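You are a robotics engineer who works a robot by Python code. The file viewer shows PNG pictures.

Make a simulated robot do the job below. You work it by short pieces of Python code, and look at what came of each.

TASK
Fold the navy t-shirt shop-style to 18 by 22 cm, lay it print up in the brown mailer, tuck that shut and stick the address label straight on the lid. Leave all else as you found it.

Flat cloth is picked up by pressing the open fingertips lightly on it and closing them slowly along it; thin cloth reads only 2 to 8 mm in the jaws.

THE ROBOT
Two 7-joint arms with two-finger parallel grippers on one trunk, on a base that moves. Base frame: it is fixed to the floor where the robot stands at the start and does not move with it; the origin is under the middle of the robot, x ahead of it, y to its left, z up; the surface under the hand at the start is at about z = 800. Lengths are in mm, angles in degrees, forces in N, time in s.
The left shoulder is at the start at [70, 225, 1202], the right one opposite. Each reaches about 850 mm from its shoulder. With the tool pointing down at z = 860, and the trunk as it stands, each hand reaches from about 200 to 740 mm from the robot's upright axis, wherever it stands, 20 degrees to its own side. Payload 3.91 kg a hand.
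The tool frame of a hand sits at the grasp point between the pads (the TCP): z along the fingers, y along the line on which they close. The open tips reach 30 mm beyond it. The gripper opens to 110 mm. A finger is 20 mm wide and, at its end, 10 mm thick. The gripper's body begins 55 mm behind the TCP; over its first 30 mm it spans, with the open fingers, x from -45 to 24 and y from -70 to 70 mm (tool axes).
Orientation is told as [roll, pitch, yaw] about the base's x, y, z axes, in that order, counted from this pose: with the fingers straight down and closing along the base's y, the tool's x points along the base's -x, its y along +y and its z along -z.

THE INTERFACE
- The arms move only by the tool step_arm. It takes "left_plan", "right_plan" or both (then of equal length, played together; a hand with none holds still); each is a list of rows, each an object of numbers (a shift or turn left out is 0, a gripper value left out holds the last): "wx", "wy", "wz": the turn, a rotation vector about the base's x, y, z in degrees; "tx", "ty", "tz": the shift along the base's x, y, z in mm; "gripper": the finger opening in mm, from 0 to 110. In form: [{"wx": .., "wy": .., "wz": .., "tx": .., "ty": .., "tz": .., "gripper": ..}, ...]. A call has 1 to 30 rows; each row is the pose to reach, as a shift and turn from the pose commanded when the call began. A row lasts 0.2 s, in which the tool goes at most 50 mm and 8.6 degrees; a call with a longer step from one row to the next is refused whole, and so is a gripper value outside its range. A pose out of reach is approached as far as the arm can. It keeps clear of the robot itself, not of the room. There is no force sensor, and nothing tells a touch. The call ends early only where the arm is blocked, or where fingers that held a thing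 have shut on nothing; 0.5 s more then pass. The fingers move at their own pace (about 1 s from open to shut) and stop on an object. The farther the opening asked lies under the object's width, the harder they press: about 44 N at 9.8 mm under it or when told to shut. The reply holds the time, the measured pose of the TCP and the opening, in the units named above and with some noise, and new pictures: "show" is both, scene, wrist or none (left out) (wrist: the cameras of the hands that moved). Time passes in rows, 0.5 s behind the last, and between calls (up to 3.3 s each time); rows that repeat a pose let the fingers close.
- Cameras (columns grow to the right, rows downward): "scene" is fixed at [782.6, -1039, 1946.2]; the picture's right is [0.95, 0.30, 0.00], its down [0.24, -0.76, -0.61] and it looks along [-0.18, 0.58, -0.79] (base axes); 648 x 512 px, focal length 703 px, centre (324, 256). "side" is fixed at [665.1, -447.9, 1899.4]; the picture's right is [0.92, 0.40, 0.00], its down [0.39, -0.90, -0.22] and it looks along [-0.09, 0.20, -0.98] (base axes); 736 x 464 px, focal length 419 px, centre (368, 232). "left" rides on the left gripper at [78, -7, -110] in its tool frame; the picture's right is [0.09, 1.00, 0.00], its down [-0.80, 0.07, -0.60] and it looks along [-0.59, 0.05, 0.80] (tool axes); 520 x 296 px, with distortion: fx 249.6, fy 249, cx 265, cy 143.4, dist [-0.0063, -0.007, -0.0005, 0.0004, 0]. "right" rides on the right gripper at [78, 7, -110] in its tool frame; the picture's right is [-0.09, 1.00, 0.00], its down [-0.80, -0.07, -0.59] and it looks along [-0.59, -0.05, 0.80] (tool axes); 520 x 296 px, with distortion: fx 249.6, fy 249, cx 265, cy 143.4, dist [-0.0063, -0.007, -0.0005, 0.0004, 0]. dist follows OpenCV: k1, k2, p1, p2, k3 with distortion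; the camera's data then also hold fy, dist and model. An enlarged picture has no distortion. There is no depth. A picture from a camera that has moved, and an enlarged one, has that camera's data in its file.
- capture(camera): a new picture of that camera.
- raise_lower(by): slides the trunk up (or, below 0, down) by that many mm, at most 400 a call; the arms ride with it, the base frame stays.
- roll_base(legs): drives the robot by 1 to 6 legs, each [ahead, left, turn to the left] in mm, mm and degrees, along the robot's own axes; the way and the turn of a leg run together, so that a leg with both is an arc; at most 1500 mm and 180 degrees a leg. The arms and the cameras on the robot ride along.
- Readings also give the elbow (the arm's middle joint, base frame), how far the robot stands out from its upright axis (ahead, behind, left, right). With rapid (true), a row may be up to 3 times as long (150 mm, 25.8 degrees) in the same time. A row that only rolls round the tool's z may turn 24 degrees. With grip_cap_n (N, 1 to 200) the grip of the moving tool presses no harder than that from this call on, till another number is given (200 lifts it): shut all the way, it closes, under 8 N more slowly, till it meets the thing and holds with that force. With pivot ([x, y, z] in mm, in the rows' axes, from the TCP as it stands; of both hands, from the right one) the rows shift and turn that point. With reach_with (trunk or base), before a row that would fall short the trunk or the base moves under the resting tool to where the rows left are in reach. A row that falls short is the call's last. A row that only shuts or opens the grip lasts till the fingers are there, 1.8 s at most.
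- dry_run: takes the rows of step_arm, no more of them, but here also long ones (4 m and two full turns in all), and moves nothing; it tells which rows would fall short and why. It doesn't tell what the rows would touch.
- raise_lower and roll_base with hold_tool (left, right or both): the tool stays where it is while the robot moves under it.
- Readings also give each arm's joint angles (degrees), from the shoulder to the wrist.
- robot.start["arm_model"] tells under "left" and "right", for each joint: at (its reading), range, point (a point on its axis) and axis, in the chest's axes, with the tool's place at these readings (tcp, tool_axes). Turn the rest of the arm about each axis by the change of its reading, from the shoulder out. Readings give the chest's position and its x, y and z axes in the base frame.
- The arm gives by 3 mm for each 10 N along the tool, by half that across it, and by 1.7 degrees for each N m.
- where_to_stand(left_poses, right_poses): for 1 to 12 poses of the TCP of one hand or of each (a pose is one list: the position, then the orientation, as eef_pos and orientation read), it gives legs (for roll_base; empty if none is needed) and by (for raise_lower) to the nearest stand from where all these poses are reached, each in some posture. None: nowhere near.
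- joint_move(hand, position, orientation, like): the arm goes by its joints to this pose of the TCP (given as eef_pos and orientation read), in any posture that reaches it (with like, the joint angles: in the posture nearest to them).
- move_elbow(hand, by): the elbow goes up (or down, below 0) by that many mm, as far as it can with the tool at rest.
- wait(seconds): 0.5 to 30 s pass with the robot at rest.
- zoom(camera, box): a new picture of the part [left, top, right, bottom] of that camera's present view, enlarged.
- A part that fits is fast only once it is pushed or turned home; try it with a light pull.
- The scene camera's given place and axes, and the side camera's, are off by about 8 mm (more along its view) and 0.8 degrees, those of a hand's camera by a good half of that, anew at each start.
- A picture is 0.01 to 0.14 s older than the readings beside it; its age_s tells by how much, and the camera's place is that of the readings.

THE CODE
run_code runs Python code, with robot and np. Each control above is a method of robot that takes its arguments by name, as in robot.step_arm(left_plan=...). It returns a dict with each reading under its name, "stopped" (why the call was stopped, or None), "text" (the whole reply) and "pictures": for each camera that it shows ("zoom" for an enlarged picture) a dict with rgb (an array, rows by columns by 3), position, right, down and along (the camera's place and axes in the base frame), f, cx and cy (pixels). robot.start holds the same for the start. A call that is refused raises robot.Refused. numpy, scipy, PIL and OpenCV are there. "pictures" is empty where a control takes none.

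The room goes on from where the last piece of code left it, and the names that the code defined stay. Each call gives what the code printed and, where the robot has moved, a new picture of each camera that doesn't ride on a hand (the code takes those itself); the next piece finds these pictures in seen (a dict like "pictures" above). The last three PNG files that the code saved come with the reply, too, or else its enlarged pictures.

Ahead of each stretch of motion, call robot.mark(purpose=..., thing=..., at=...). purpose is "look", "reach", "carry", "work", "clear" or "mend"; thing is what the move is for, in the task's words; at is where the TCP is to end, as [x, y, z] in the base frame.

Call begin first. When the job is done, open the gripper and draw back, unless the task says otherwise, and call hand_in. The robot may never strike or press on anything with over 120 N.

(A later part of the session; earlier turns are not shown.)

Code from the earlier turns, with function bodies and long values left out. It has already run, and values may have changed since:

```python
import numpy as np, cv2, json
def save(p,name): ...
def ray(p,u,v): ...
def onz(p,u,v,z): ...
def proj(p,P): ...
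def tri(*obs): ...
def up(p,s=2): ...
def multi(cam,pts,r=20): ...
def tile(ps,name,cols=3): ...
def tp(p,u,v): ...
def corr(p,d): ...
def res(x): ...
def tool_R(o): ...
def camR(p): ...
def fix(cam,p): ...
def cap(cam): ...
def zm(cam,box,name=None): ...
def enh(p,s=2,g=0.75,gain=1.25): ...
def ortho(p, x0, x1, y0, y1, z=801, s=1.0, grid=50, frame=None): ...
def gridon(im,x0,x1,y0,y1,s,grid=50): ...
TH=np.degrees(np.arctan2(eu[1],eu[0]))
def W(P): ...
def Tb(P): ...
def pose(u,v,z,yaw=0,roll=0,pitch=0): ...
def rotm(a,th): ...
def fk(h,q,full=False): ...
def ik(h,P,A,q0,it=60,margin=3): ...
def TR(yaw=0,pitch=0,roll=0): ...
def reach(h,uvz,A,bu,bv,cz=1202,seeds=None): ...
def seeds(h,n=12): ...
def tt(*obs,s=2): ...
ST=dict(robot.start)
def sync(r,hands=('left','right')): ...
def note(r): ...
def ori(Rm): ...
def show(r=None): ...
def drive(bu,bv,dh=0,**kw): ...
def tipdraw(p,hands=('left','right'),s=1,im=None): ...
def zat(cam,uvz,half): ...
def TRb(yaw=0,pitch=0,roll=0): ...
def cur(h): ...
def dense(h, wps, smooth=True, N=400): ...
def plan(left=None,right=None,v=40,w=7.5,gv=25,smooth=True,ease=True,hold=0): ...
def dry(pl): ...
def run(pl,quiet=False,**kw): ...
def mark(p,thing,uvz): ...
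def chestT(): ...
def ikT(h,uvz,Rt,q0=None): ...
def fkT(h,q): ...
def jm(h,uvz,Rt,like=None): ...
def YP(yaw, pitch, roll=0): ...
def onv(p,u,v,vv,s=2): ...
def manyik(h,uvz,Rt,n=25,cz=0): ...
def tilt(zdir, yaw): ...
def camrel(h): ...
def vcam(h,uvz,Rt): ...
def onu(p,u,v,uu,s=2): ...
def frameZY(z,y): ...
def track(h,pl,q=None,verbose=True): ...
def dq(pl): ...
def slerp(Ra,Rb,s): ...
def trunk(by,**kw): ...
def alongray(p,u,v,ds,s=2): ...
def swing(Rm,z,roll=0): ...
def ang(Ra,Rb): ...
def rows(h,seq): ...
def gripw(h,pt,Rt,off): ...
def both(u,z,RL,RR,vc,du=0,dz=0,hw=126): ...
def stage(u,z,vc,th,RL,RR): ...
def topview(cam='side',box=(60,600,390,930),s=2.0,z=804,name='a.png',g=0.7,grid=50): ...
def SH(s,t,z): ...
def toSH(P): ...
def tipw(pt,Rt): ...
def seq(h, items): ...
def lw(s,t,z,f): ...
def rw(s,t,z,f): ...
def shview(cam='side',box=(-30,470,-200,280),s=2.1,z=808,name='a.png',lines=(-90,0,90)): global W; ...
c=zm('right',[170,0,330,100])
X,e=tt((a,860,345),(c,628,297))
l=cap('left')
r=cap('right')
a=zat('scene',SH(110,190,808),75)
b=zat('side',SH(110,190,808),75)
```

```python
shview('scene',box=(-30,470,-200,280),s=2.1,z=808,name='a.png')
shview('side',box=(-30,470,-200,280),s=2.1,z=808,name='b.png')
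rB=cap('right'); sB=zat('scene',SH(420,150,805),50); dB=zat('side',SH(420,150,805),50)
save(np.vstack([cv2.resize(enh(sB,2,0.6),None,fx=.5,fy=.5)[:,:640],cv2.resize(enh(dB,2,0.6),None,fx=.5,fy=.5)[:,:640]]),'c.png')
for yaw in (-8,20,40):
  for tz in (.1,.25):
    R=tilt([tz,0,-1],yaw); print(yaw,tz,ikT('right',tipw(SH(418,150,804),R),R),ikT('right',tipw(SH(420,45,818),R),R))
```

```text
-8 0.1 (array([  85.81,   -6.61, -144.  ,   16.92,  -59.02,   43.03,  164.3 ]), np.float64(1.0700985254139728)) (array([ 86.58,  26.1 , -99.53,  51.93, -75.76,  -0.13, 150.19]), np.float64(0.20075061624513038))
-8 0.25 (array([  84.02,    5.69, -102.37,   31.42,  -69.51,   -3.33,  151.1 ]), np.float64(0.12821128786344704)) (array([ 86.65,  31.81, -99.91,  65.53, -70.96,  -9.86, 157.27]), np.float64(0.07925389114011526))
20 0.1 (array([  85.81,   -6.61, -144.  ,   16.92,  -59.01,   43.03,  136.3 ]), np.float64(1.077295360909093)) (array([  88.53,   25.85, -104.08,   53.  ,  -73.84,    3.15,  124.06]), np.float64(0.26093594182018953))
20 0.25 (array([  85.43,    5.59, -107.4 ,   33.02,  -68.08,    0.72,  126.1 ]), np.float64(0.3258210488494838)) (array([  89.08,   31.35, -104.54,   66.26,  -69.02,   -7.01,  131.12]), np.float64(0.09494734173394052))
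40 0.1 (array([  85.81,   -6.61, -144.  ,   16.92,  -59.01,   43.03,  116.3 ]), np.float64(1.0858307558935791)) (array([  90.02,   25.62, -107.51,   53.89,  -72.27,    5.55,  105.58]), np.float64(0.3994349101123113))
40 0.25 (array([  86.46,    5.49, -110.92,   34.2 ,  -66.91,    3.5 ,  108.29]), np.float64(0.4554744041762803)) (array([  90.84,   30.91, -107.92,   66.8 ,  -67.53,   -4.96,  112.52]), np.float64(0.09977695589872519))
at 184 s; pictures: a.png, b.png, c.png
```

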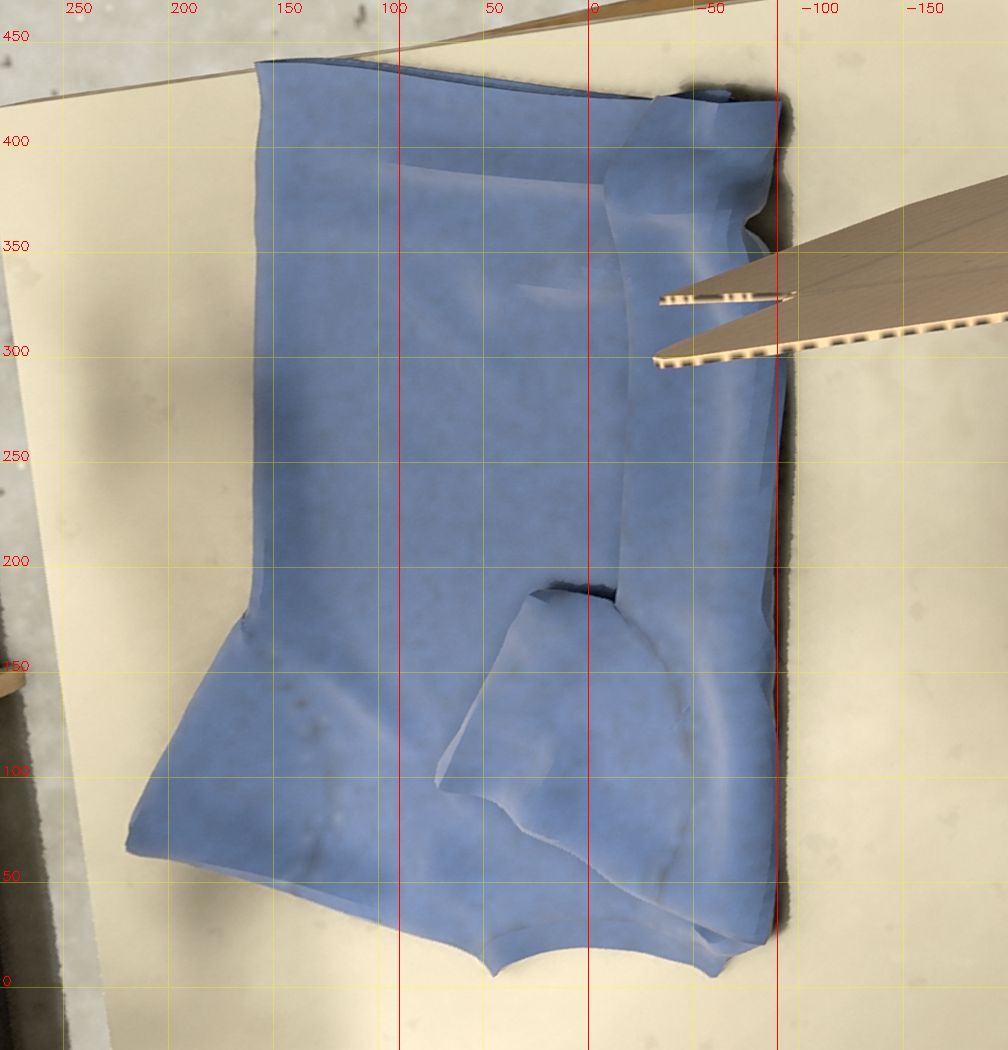

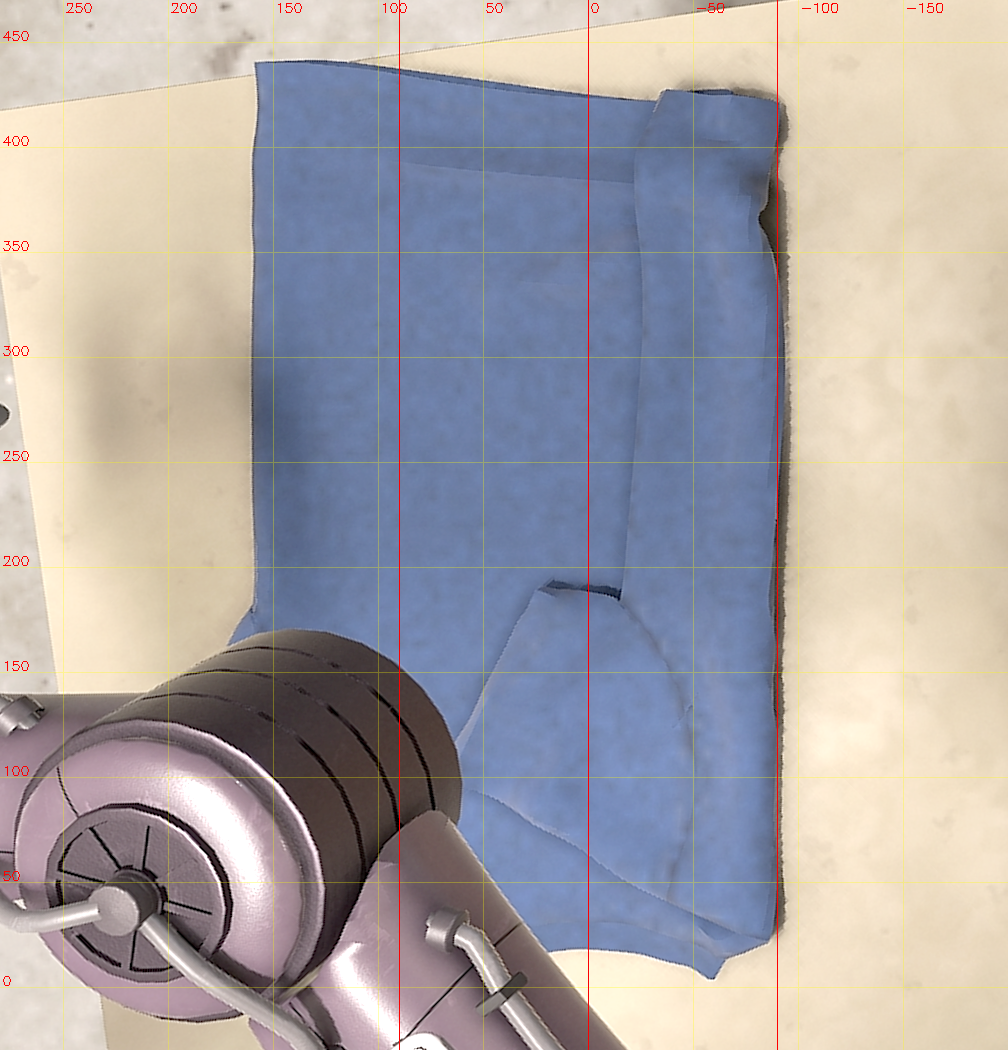

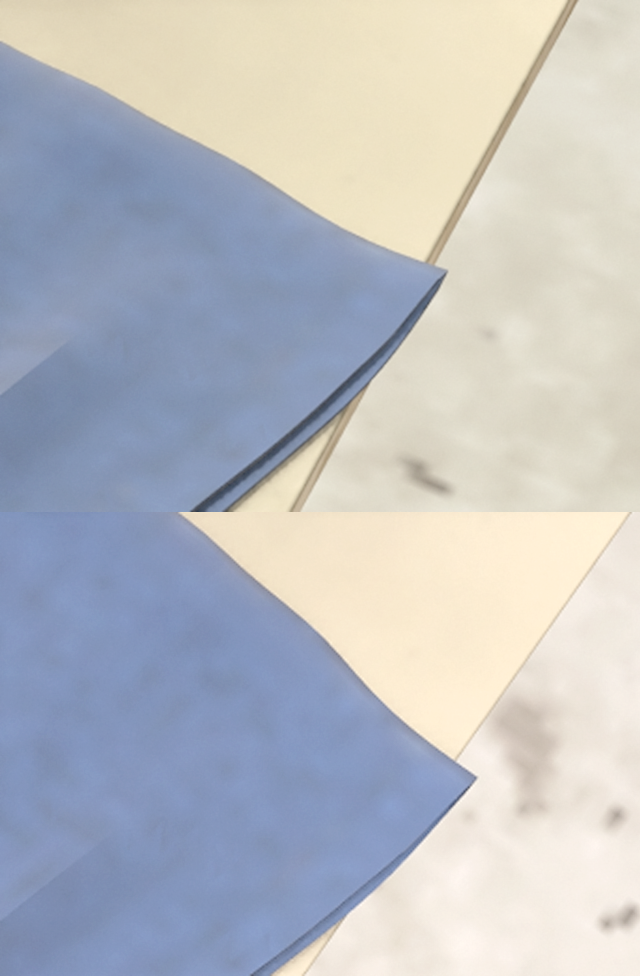

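```python
def SD(ds,dt): # direction in the shirt frame -> table frame
    v=SH(ds,dt,0)-SH(0,0,0); return v/np.linalg.norm(v)
def pinch_pose(I,n,g,drop,R0,cap_=9):
    ph=min(cap_,np.degrees(np.arcsin(min(1,drop/(g+5))))); Q=rotm(np.cross([0,0,1],n),ph); R=Q@R0
    return tipw(np.array(I)+g/2*(Q@n),R),R
def pinch_rows(h,I,n,g0,drop,R0,gend=5,step=5,cap_=9):
    gs=list(np.arange(g0-step,11.9,-step))+[0,0,0]; ga=[g0-1]+[max(g,gend) for g in gs[:-1]]
    return [pinch_pose(I,n,a,drop,R0,cap_)+(g,) for a,g in zip(ga,gs)]
nR=SD(0,1); IR=SH(420,126,803.9); R0R=tilt(SD(1,0)*0.2+[0,0,-1],-8)
nL=SD(.376,.926); IL=SH(86-28*.376,210-28*.926,806.3); R0L=TR(-210)
GRp,RR=pinch_pose(IR,nR,42,2.3,R0R); GLp,RL=pinch_pose(IL,nL,42,3,R0L)
Pl,Rl=cur('left'); Pr,Rr=cur('right')
pl=plan(left=[(GLp+[-14,0,50],RL,42),(GLp+[0,0,12],RL,42)],right=[(GRp+[-22,14,50],slerp(Rr,RR,.85),42),(GRp+[0,0,12],RR,42)],v=32)
pl['left']+=seq('left',[(GLp+[0,0,4],RL,42),(GLp,RL,42)]); pl['right']+=seq('right',[(GRp+[0,0,4],RR,42),(GRp,RR,42)])
s=dq(pl); print(s); _=track('right',pl)
print([j['range'] for j in robot.start['arm_model']['right']['joints']] if 'joints' in robot.start['arm_model']['right'] else robot.start['arm_model']['right'].keys())
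# check the fold too
def foldB():
    Rl0=pinch_pose(IL,nL,6,3,R0L)[1]; Rr0=pinch_pose(IR,nR,5,2.3,R0R)[1]
    RLf=tilt(SD(-.376,.926)*0.42+[0,0,-1],-168); RRf=rotm(SD(1,0),32)@R0R
    return Rl0,Rr0,RLf,RRf
Rl0,Rr0,RLf,RRf=foldB(); print(RRf[:,2],RLf[:,2])
print(ikT('right',tipw(SH(421,52,816),RRf),RRf),ikT('left',tipw(SH(77,4,826),RLf),RLf))
```

```text
11: every row is in reach
0 [  97.    4. -101.   61.  -80.   -5.  135.] 0 [ 316.  585. 1215.]
1 [  96.    5. -102.   58.  -80.   -5.  137.] 0 [ 319.  578. 1209.]
3 [  93.    6. -103.   48.  -79.   -4.  140.] 0 [ 322.  574. 1194.]
4 [  92.    5. -103.   41.  -78.   -3.  142.] 0 [ 320.  579. 1186.]
6 [  88.   -1. -105.   24.  -78.    1.  144.] 0 [ 306.  605. 1167.]
7 [  85.   -8. -126.   12.  -72.   22.  149.] 0 [ 285.  635. 1147.]
9 [  84.   -9. -139.   13.  -66.   32.  158.] 0 [ 282.  635. 1138.]
10 [  84.   -9. -140.   13.  -65.   33.  159.] 0 [ 282.  636. 1135.]
dict_keys(['at', 'range', 'point', 'axis', 'slides', 'tcp', 'tool_axes'])
[ 0.27  0.49 -0.83] [-0.09  0.38 -0.92]
(array([ 74.75,  53.89, -90.36,  81.85, -42.7 ,  -1.06, 151.53]), np.float64(0.31000887609520766)) (array([  99.98,  -20.  , -111.45,   88.23,  -81.  ,   11.61,    2.15]), np.float64(30.033540317312877))
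at 184 s; pictures: scene, side
```

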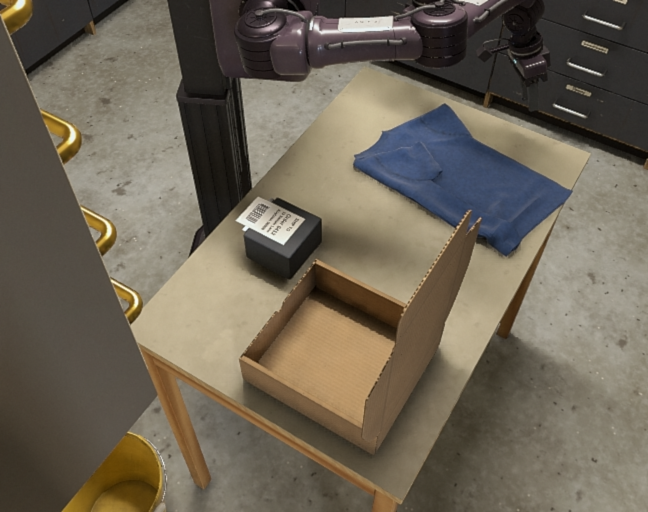

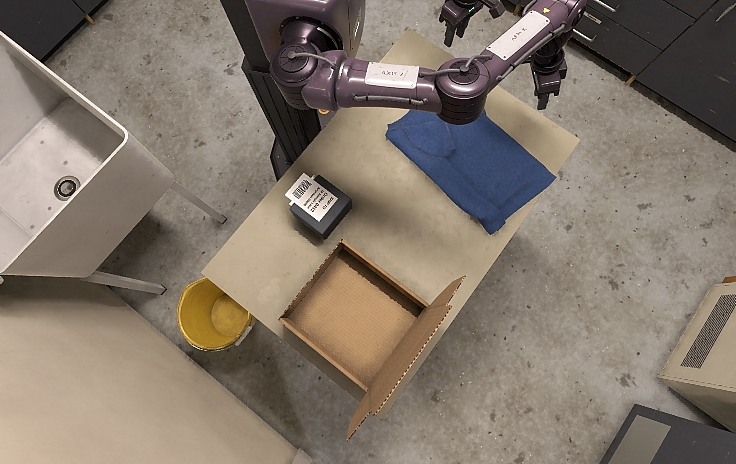

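```python
print(robot.start['arm_model']['right']['range'],robot.start['arm_model']['left']['range'])
print([ (k,v) for k,v in ST.items() if 'stand' in k or 'out' in k])
def basenow():
    b=ST['robot x, y, heading']; p=Tb(np.array([b[0],b[1],0])); return np.array([p[0],p[1],b[2]-TH])
def ikB(h,uvz,R,base,dz=0,q0=None):
    b0=basenow(); Q=rotm([0,0,1],b0[2]-base[2])
    P=Q@(np.array(uvz,float)-[base[0],base[1],dz])+[b0[0],b0[1],0]
    return ikT(h,P,Q@R,q0)
R0R=tilt(SD(1,0)*0.22+[0,0,-1],-8)
RLf=tilt(SD(-.376,.926)*0.33+[0,0,-1],-168)
tests=[('right',)+pinch_pose(IR,nR,42,2.3,R0R),('right',)+pinch_pose(IR,nR,5,2.3,R0R),('right',tipw(SH(421,52,816),RRf),RRf),('left',)+pinch_pose(IL,nL,42,3,R0L),('left',tipw(SH(77,4,826),RLf),RLf)]
for base in [basenow(),(-115,623,18),(-80,600,18),(-60,590,18),(-60,590,12),(-40,580,12),(-40,580,8),(-20,570,8)]:
    out=[]
    for h,P,R in tests:
        q,e=ikB(h,P,R,base); out.append(f"{h[0]} q2={q[1]:.0f} q4={q[3]:.0f} e={e:.0f}")
    print(np.round(base),round(np.hypot(base[0]-26,base[1]-873)),out)
ts=zat('side',[-120,620,800],260); save(enh(ts,2,0.6),'a.png')
```

```text
[[-66.0, 170.0], [-23.0, 147.0], [-147.0, 147.0], [2.0, 144.0], [-84.0, 84.0], [-115.0, 115.0], [-172.0, 172.0]] [[-66.0, 170.0], [-23.0, 147.0], [-147.0, 147.0], [2.0, 144.0], [-84.0, 84.0], [-115.0, 115.0], [-172.0, 172.0]]
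[('stands out', [630.0, 260.0, 480.0, 290.0]), ("left joints allow a turn about the tool's z of", [140.0, -210.0]), ("right joints allow a turn about the tool's z of", [40.0, -330.0])]
[-115.  623.   25.] 287 ['r q2=-9 q4=12 e=0', 'r q2=-10 q4=16 e=4', 'r q2=54 q4=82 e=0', 'l q2=18 q4=100 e=0', 'l q2=-20 q4=88 e=15']
[-115  623   18] 287 ['r q2=-18 q4=9 e=16', 'r q2=-19 q4=7 e=24', 'r q2=41 q4=74 e=0', 'l q2=29 q4=107 e=0', 'l q2=-19 q4=91 e=0']
[-80 600  18] 293 ['r q2=-20 q4=16 e=7', 'r q2=-20 q4=18 e=14', 'r q2=42 q4=81 e=0', 'l q2=36 q4=114 e=0', 'l q2=-14 q4=102 e=0']
[-60 590  18] 296 ['r q2=-20 q4=21 e=4', 'r q2=-20 q4=24 e=11', 'r q2=42 q4=86 e=0', 'l q2=40 q4=117 e=0', 'l q2=-12 q4=108 e=0']
[-60 590  12] 296 ['r q2=-20 q4=29 e=25', 'r q2=-20 q4=19 e=0', 'r q2=32 q4=79 e=0', 'l q2=50 q4=122 e=0', 'l q2=-6 q4=112 e=0']
[-40 580  12] 300 ['r q2=-20 q4=18 e=0', 'r q2=-20 q4=23 e=0', 'r q2=32 q4=83 e=0', 'l q2=54 q4=125 e=0', 'l q2=-4 q4=117 e=0']
[-40 580   8] 300 ['r q2=-20 q4=33 e=17', 'r q2=-20 q4=35 e=19', 'r q2=26 q4=78 e=0', 'l q2=62 q4=128 e=0', 'l q2=-0 q4=120 e=0']
[-20 570   8] 306 ['r q2=-20 q4=37 e=18', 'r q2=-20 q4=41 e=20', 'r q2=26 q4=82 e=0', 'l q2=67 q4=131 e=0', 'l q2=1 q4=125 e=0']
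at 184 s; pictures: a.png
```

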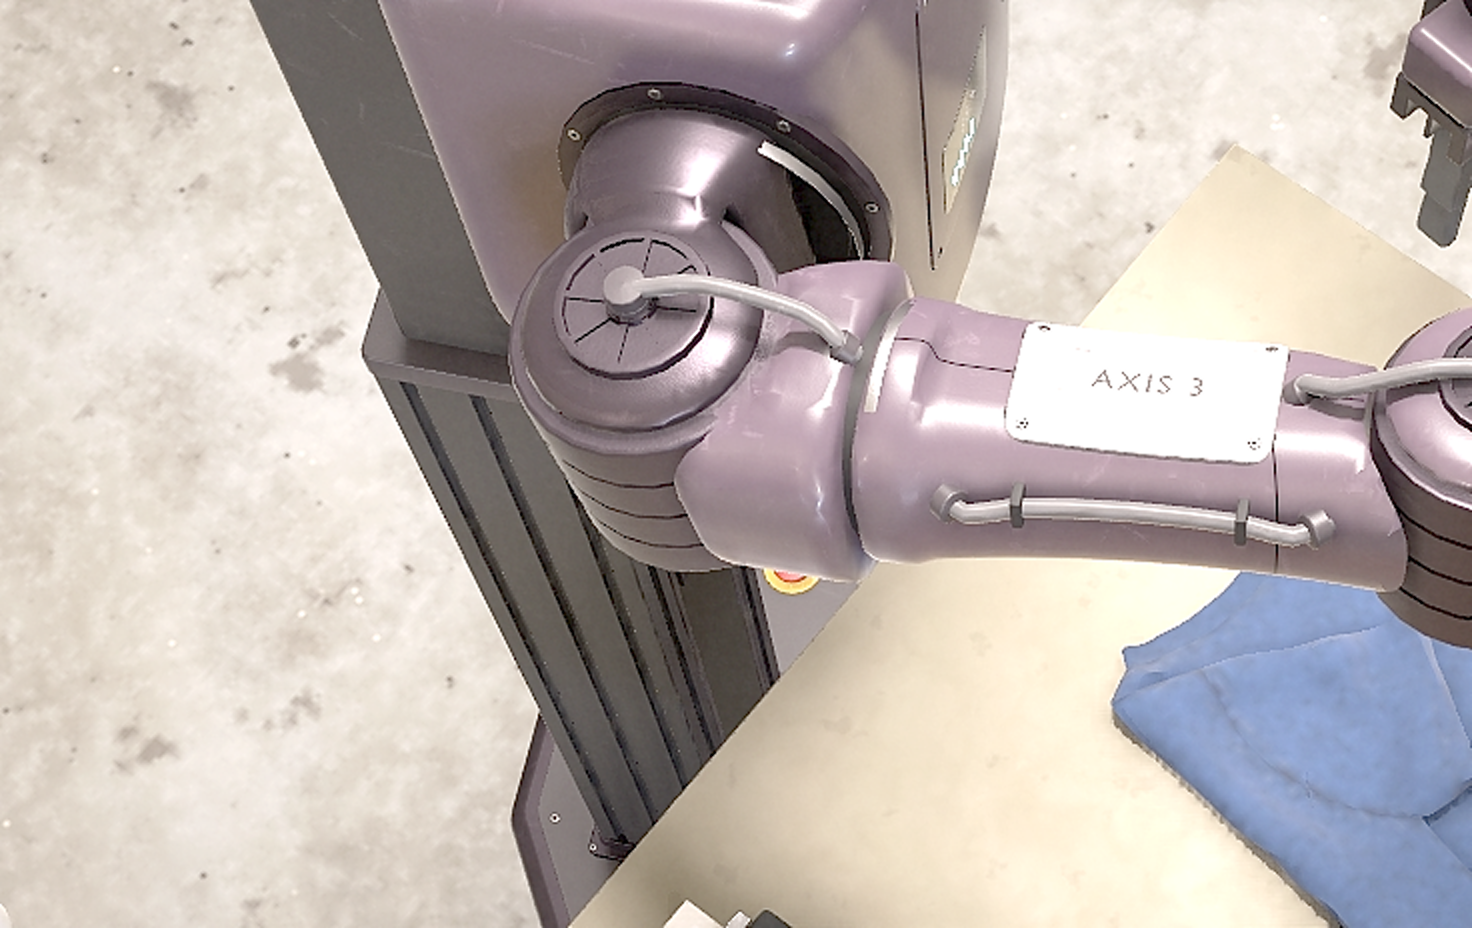

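```python
IR=SH(412,126,804.0)
GRp,RR=pinch_pose(IR,nR,42,2.3,R0R); GLp,RL=pinch_pose(IL,nL,42,3,R0L)
Pl,Rl=cur('left'); Pr,Rr=cur('right')
pl=plan(left=[(GLp+[-14,0,50],RL,42),(GLp+[0,0,12],RL,42)],right=[(GRp+[-22,14,50],slerp(Rr,RR,.85),42),(GRp+[0,0,12],RR,42)],v=32)
pl['left']+=seq('left',[(GLp+[0,0,4],RL,42),(GLp,RL,42)]); pl['right']+=seq('right',[(GRp+[0,0,4],RR,42),(GRp,RR,42)])
pr=pinch_rows('right',IR,nR,42,2.3,R0R,5,cap_=5); pll=pinch_rows('left',IL,nL,42,3,R0L,7,cap_=7)
RLf=tilt(SD(-.376,.926)*0.22+[0,0,-1],-168)
ext={'left':pl['left']+seq('left',pll+[(tipw(SH(77,90,900),RL),RL),(tipw(SH(77,4,826),RLf),RLf)]),'right':pl['right']+seq('right',pr+[(tipw(SH(412,90,850),RR),RR),(tipw(SH(413,52,816),RRf),RRf)])}
s=dq(ext); print(s); _=track('right',ext)
if 'every' in s:
    run(pl)
    save(np.vstack([enh(zm('left',[170,50,370,164]),2,0.6),enh(zm('right',[170,50,370,164]),2,0.6)]),'a.png')
    save(enh(zat('scene',SH(412,150,812),40),2,0.6),'b.png'); save(enh(zat('scene',SH(84,205,812),40),2,0.6),'c.png')
```

```text
22: every row is in reach
0 [  97.    4. -101.   61.  -80.   -5.  136.] 0 [ 316.  584. 1215.]
3 [  93.    7. -102.   50.  -79.   -5.  142.] 0 [ 324.  570. 1194.]
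6 [  89.    3. -103.   32.  -78.   -2.  148.] 0 [ 315.  589. 1170.]
9 [  83.   -7. -110.   10.  -74.    6.  145.] 0 [ 286.  630. 1139.]
12 [  82.   -8. -114.   10.  -73.    9.  146.] 0 [ 284.  633. 1135.]
15 [  83.   -8. -117.   10.  -74.   11.  146.] 0 [ 283.  634. 1135.]
18 [  83.   -2. -107.   19.  -76.    0.  146.] 0 [ 301.  609. 1143.]
21 [ 73.  55. -88.  84. -43.  -3. 152.] 0 [ 311.  323. 1128.]
!! right off by [2.3 2.  0.7] 0.2
left uvz [255.5 883.3 834.6] rpy [  3.6   0.1 150.1] grip 41.9 q [ 106.   19. -126.  101.  -55.   12.  -65.]
right uvz [569.1 784.  832.9] rpy [ -2.8 -12.4  -7.2] grip 40.9 q [  86.   -4. -120.   21.  -71.   13.  154.]
t 186.7 stopped None base [-115.5  623.2] 25.2 chest z 1182.3
at 187 s; pictures: scene, side, a.png, b.png, c.png
```

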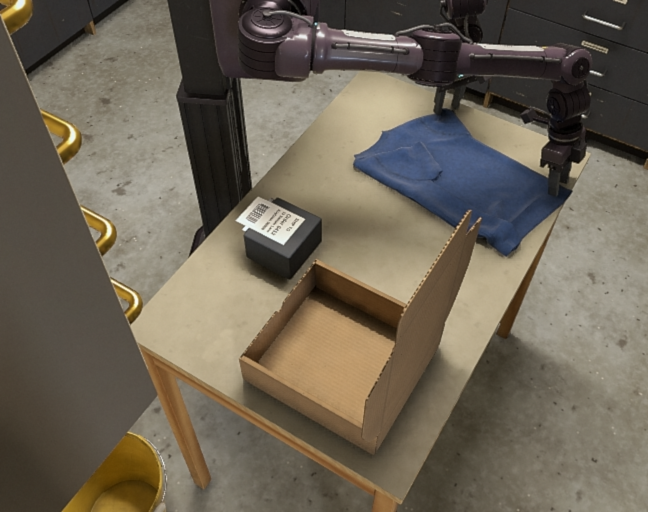

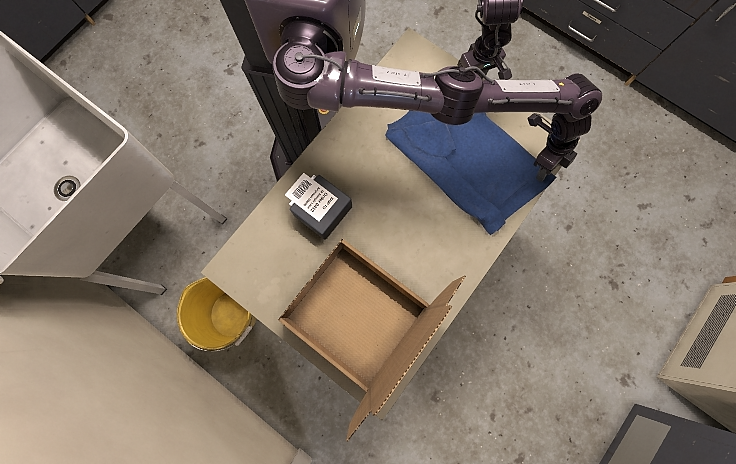

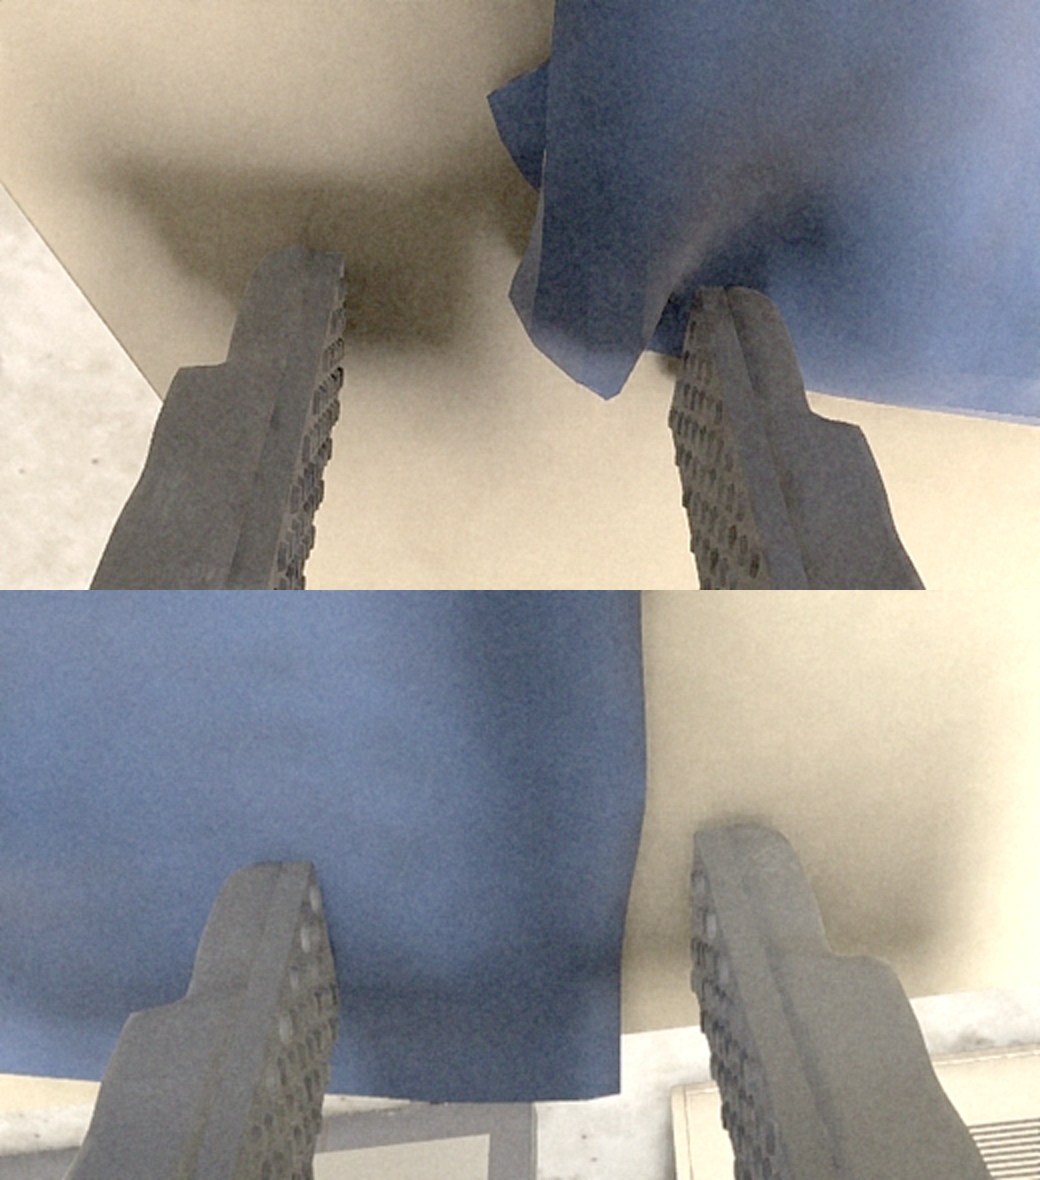

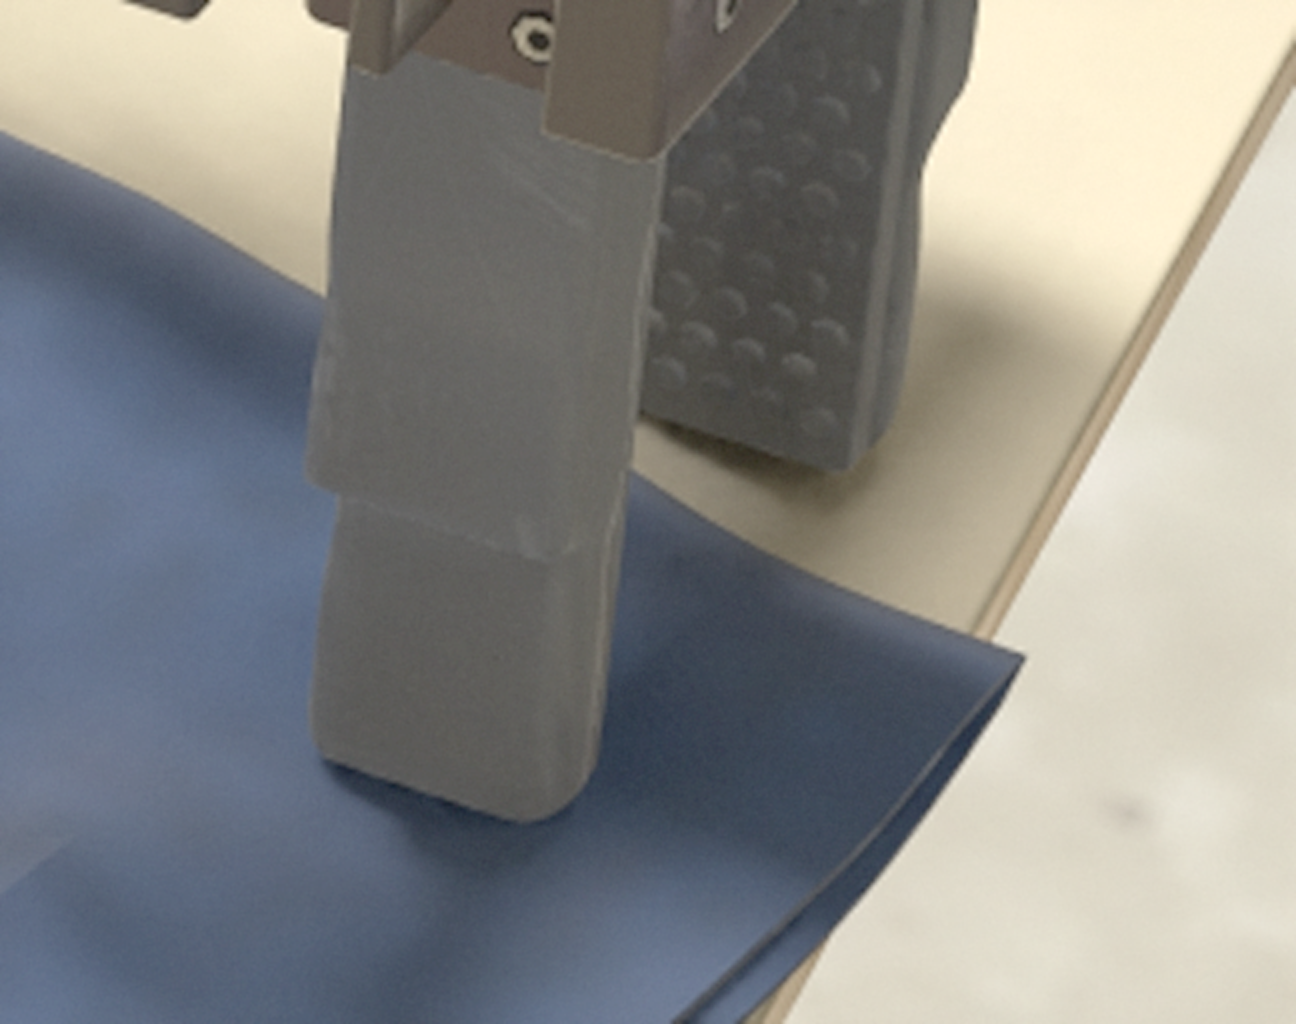

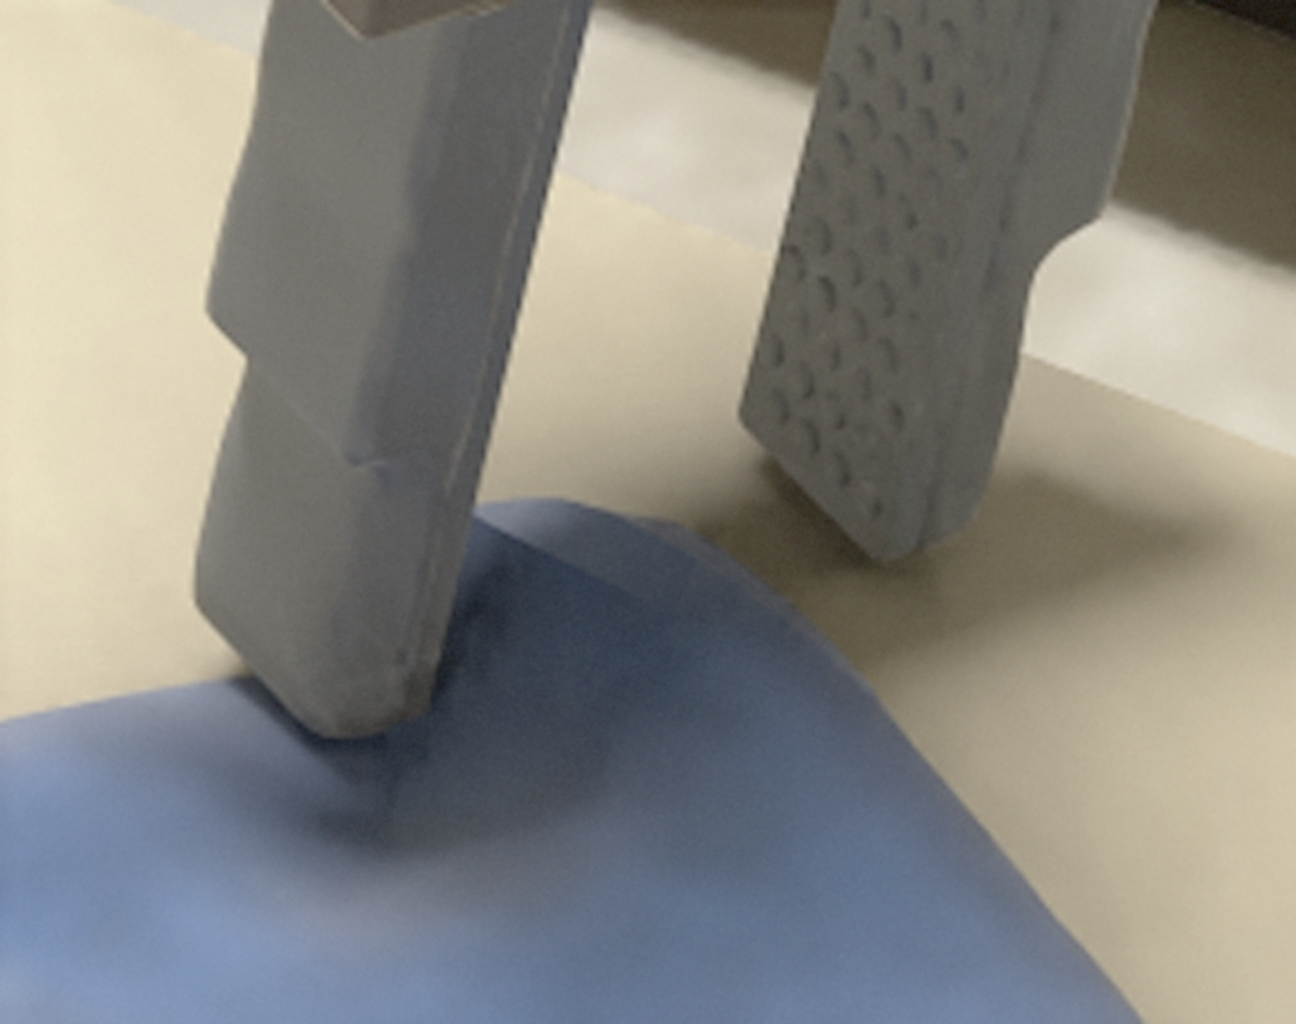

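```python
mark('work','navy t-shirt: pinch the left edge',pll[-1][0])
run({'left':seq('left',pll),'right':seq('right',pr)})
save(np.vstack([enh(zm('left',[170,50,370,164]),2,0.6),enh(zm('right',[170,50,370,164]),2,0.6)]),'a.png')
save(enh(zat('scene',SH(412,130,815),40),2,0.6),'b.png'); save(enh(zat('scene',SH(80,190,815),40),2,0.6),'c.png')
```

```text
left uvz [248.3 869.8 835.5] rpy [  7.    0.1 150.2] grip 3.9 q [ 105.   20. -125.  102.  -55.   14.  -65.]
right uvz [563.5 765.4 833.4] rpy [ -5.1 -12.3  -7.1] grip 4.1 q [  87.    1. -116.   30.  -73.    7.  156.]
t 189.4 stopped None base [-115.5  623.2] 25.2 chest z 1182.2
at 189 s; pictures: scene, side, a.png, b.png, c.png
```

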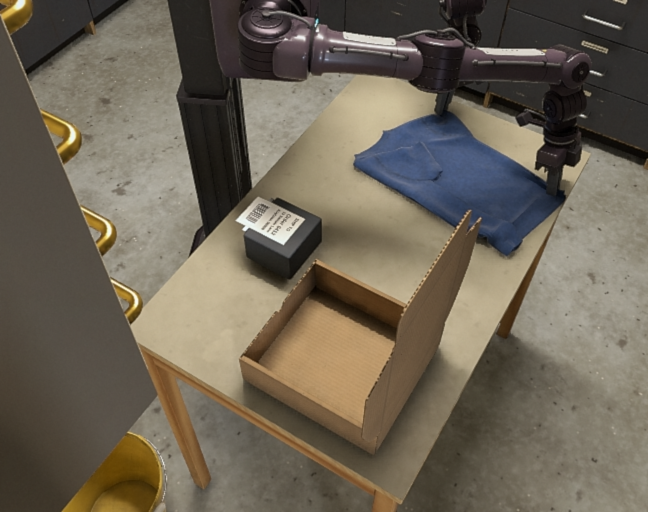

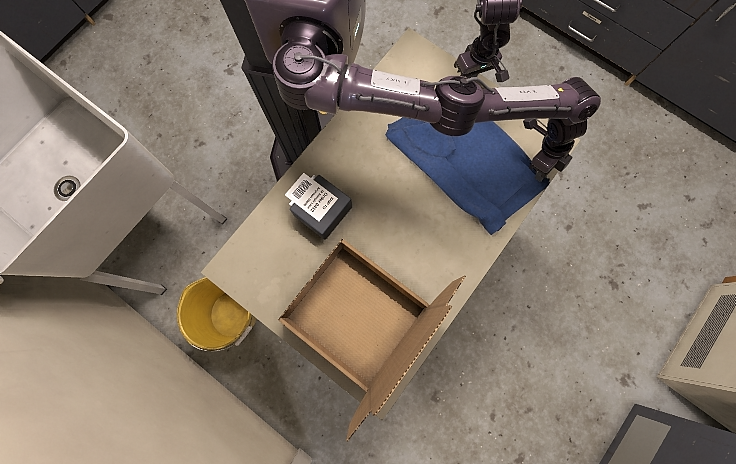

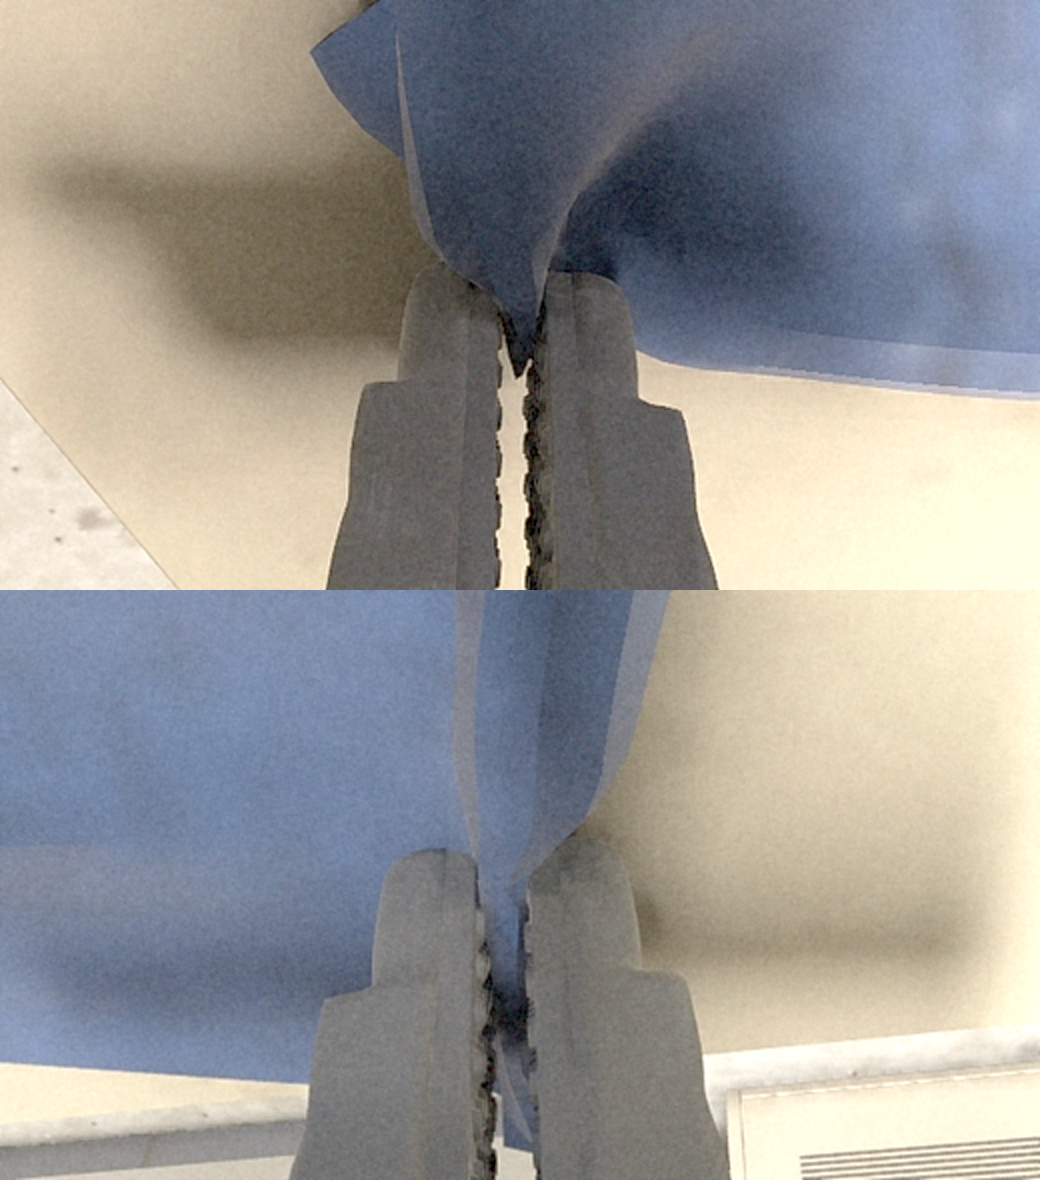

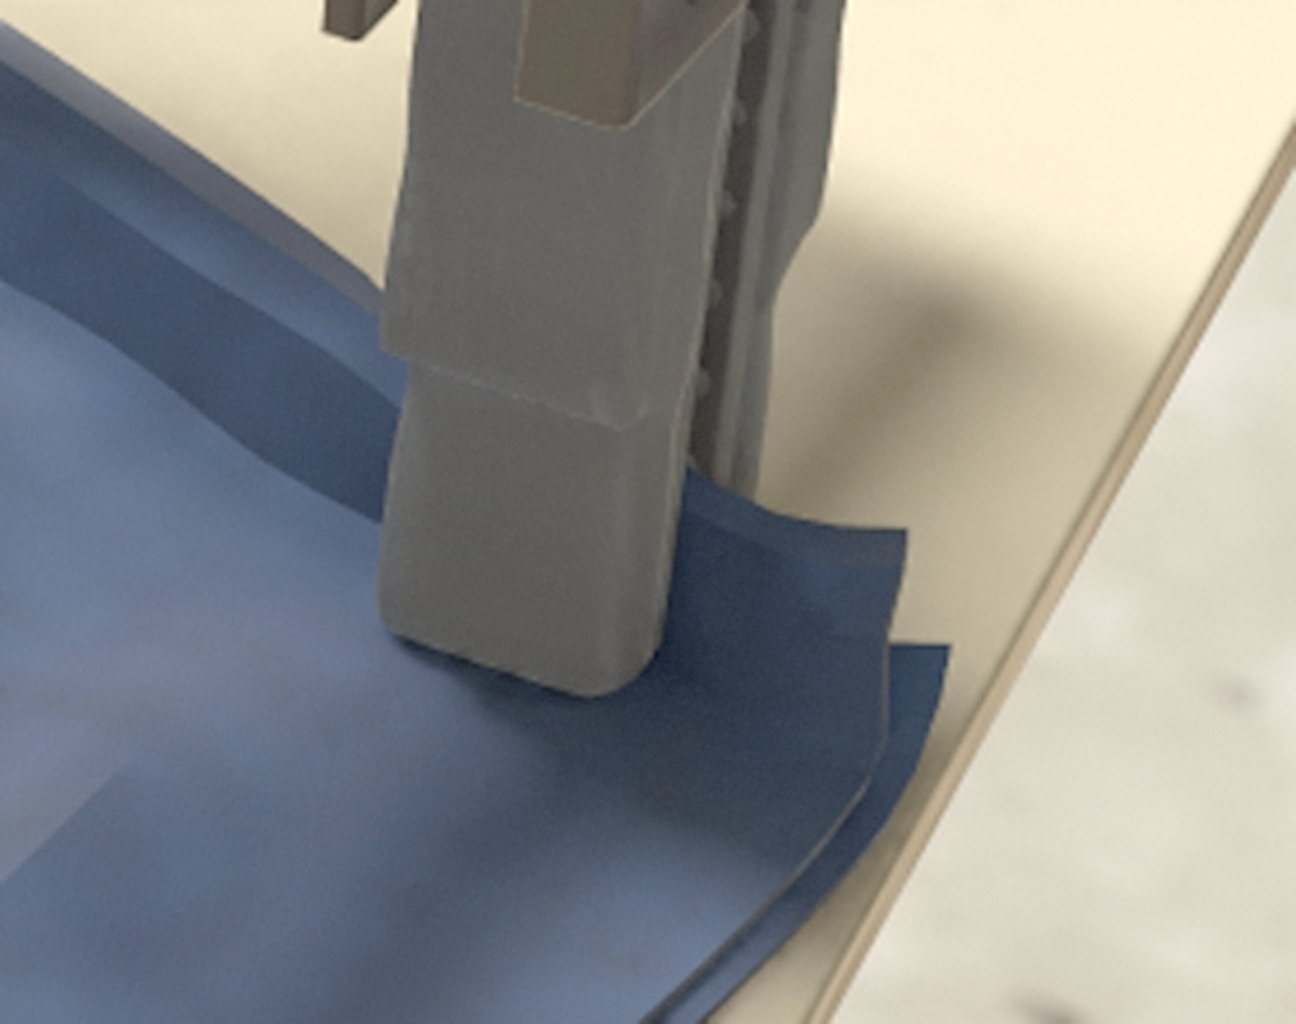

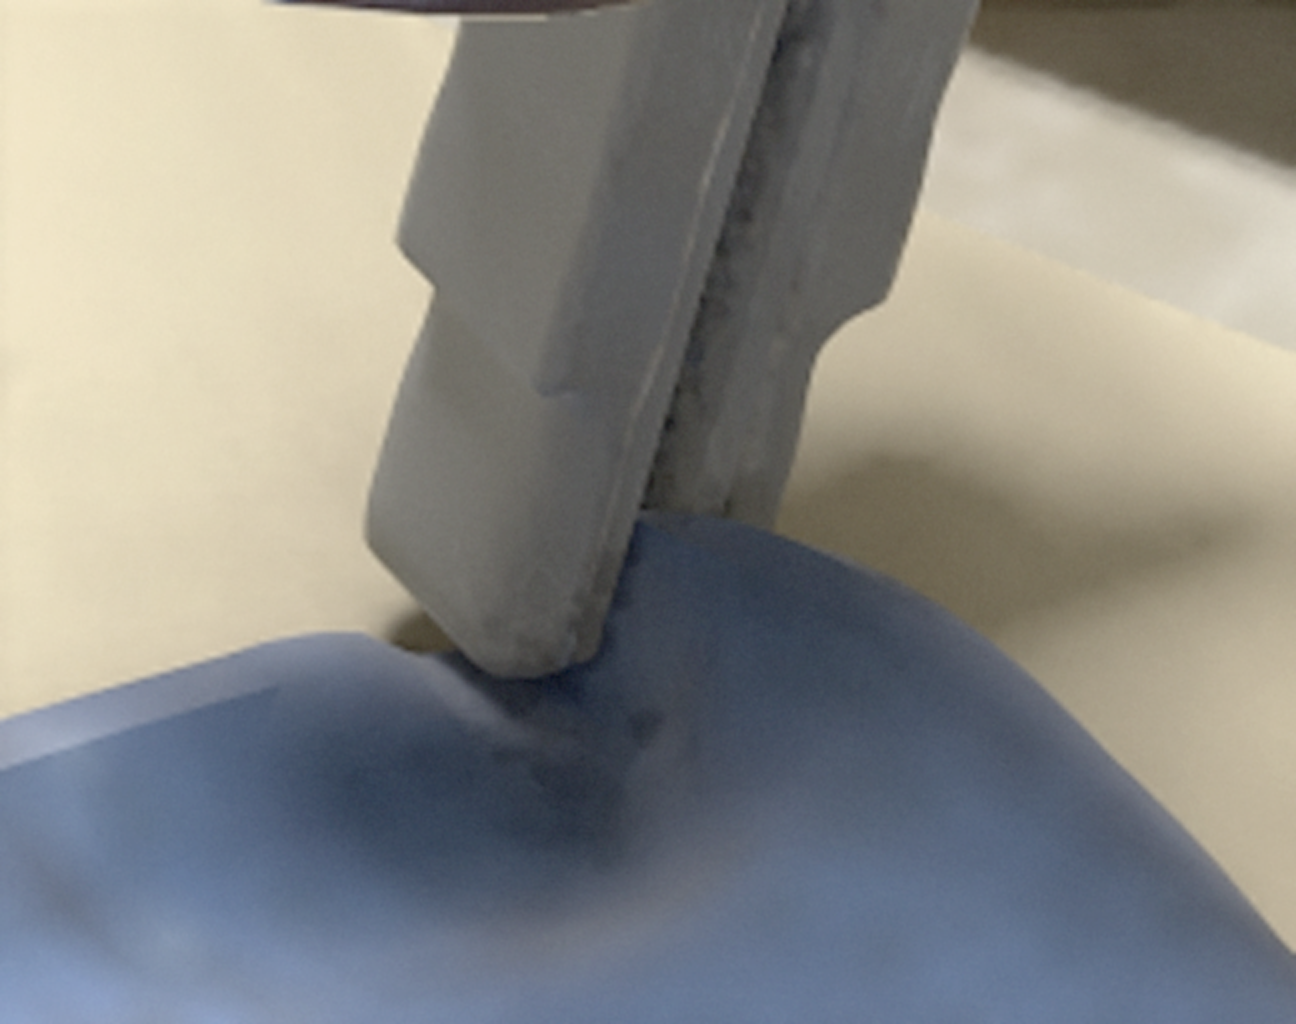

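```python
Pl,Rl=cur('left'); Pr,Rr=cur('right')
RRf=rotm(SD(1,0),30)@R0R
def lw(s,t,z,f): R=slerp(Rl,RLf,f); return (tipw(SH(s,t,z),R),R)
def rw(s,t,z,f): R=slerp(Rr,RRf,f); return (tipw(SH(s,t,z),R),R)
pl=plan(left=[lw(75,172,848,.12),lw(75,112,905,.45),lw(75,48,888,.8),lw(76,4,830,1)],right=[rw(412,121,826,.15),rw(413,101,850,.45),rw(414,76,846,.8),rw(414,57,819,1)],v=20,w=6); s=dq(pl); print(s)
if 'every' in s:
    mark('work','navy t-shirt: fold the left side in',lw(76,4,830,1)[0]); run(pl)
    shview('scene',box=(-30,470,-200,280),s=2.1,z=812,name='a.png')
    shview('side',box=(-30,470,-200,280),s=2.1,z=812,name='b.png')
    save(np.vstack([enh(cap('left'),2,0.7),enh(cap('right'),2,0.7)]),'c.png')
```

```text
16: every row is in reach
left uvz [220.8 679.  858.6] rpy [ -12.3   -0.5 -168. ] grip 3.9 q [ 106.  -20. -113.   93.  -73.   15.    6.]
right uvz [554.  677.4 844.8] rpy [ 30.6 -10.6 -14.4] grip 4.1 q [ 79.  53. -95.  85. -43.  -4. 156.]
t 193.8 stopped None base [-115.5  623.2] 25.2 chest z 1182.0
at 194 s; pictures: scene, side, a.png, b.png, c.png
```

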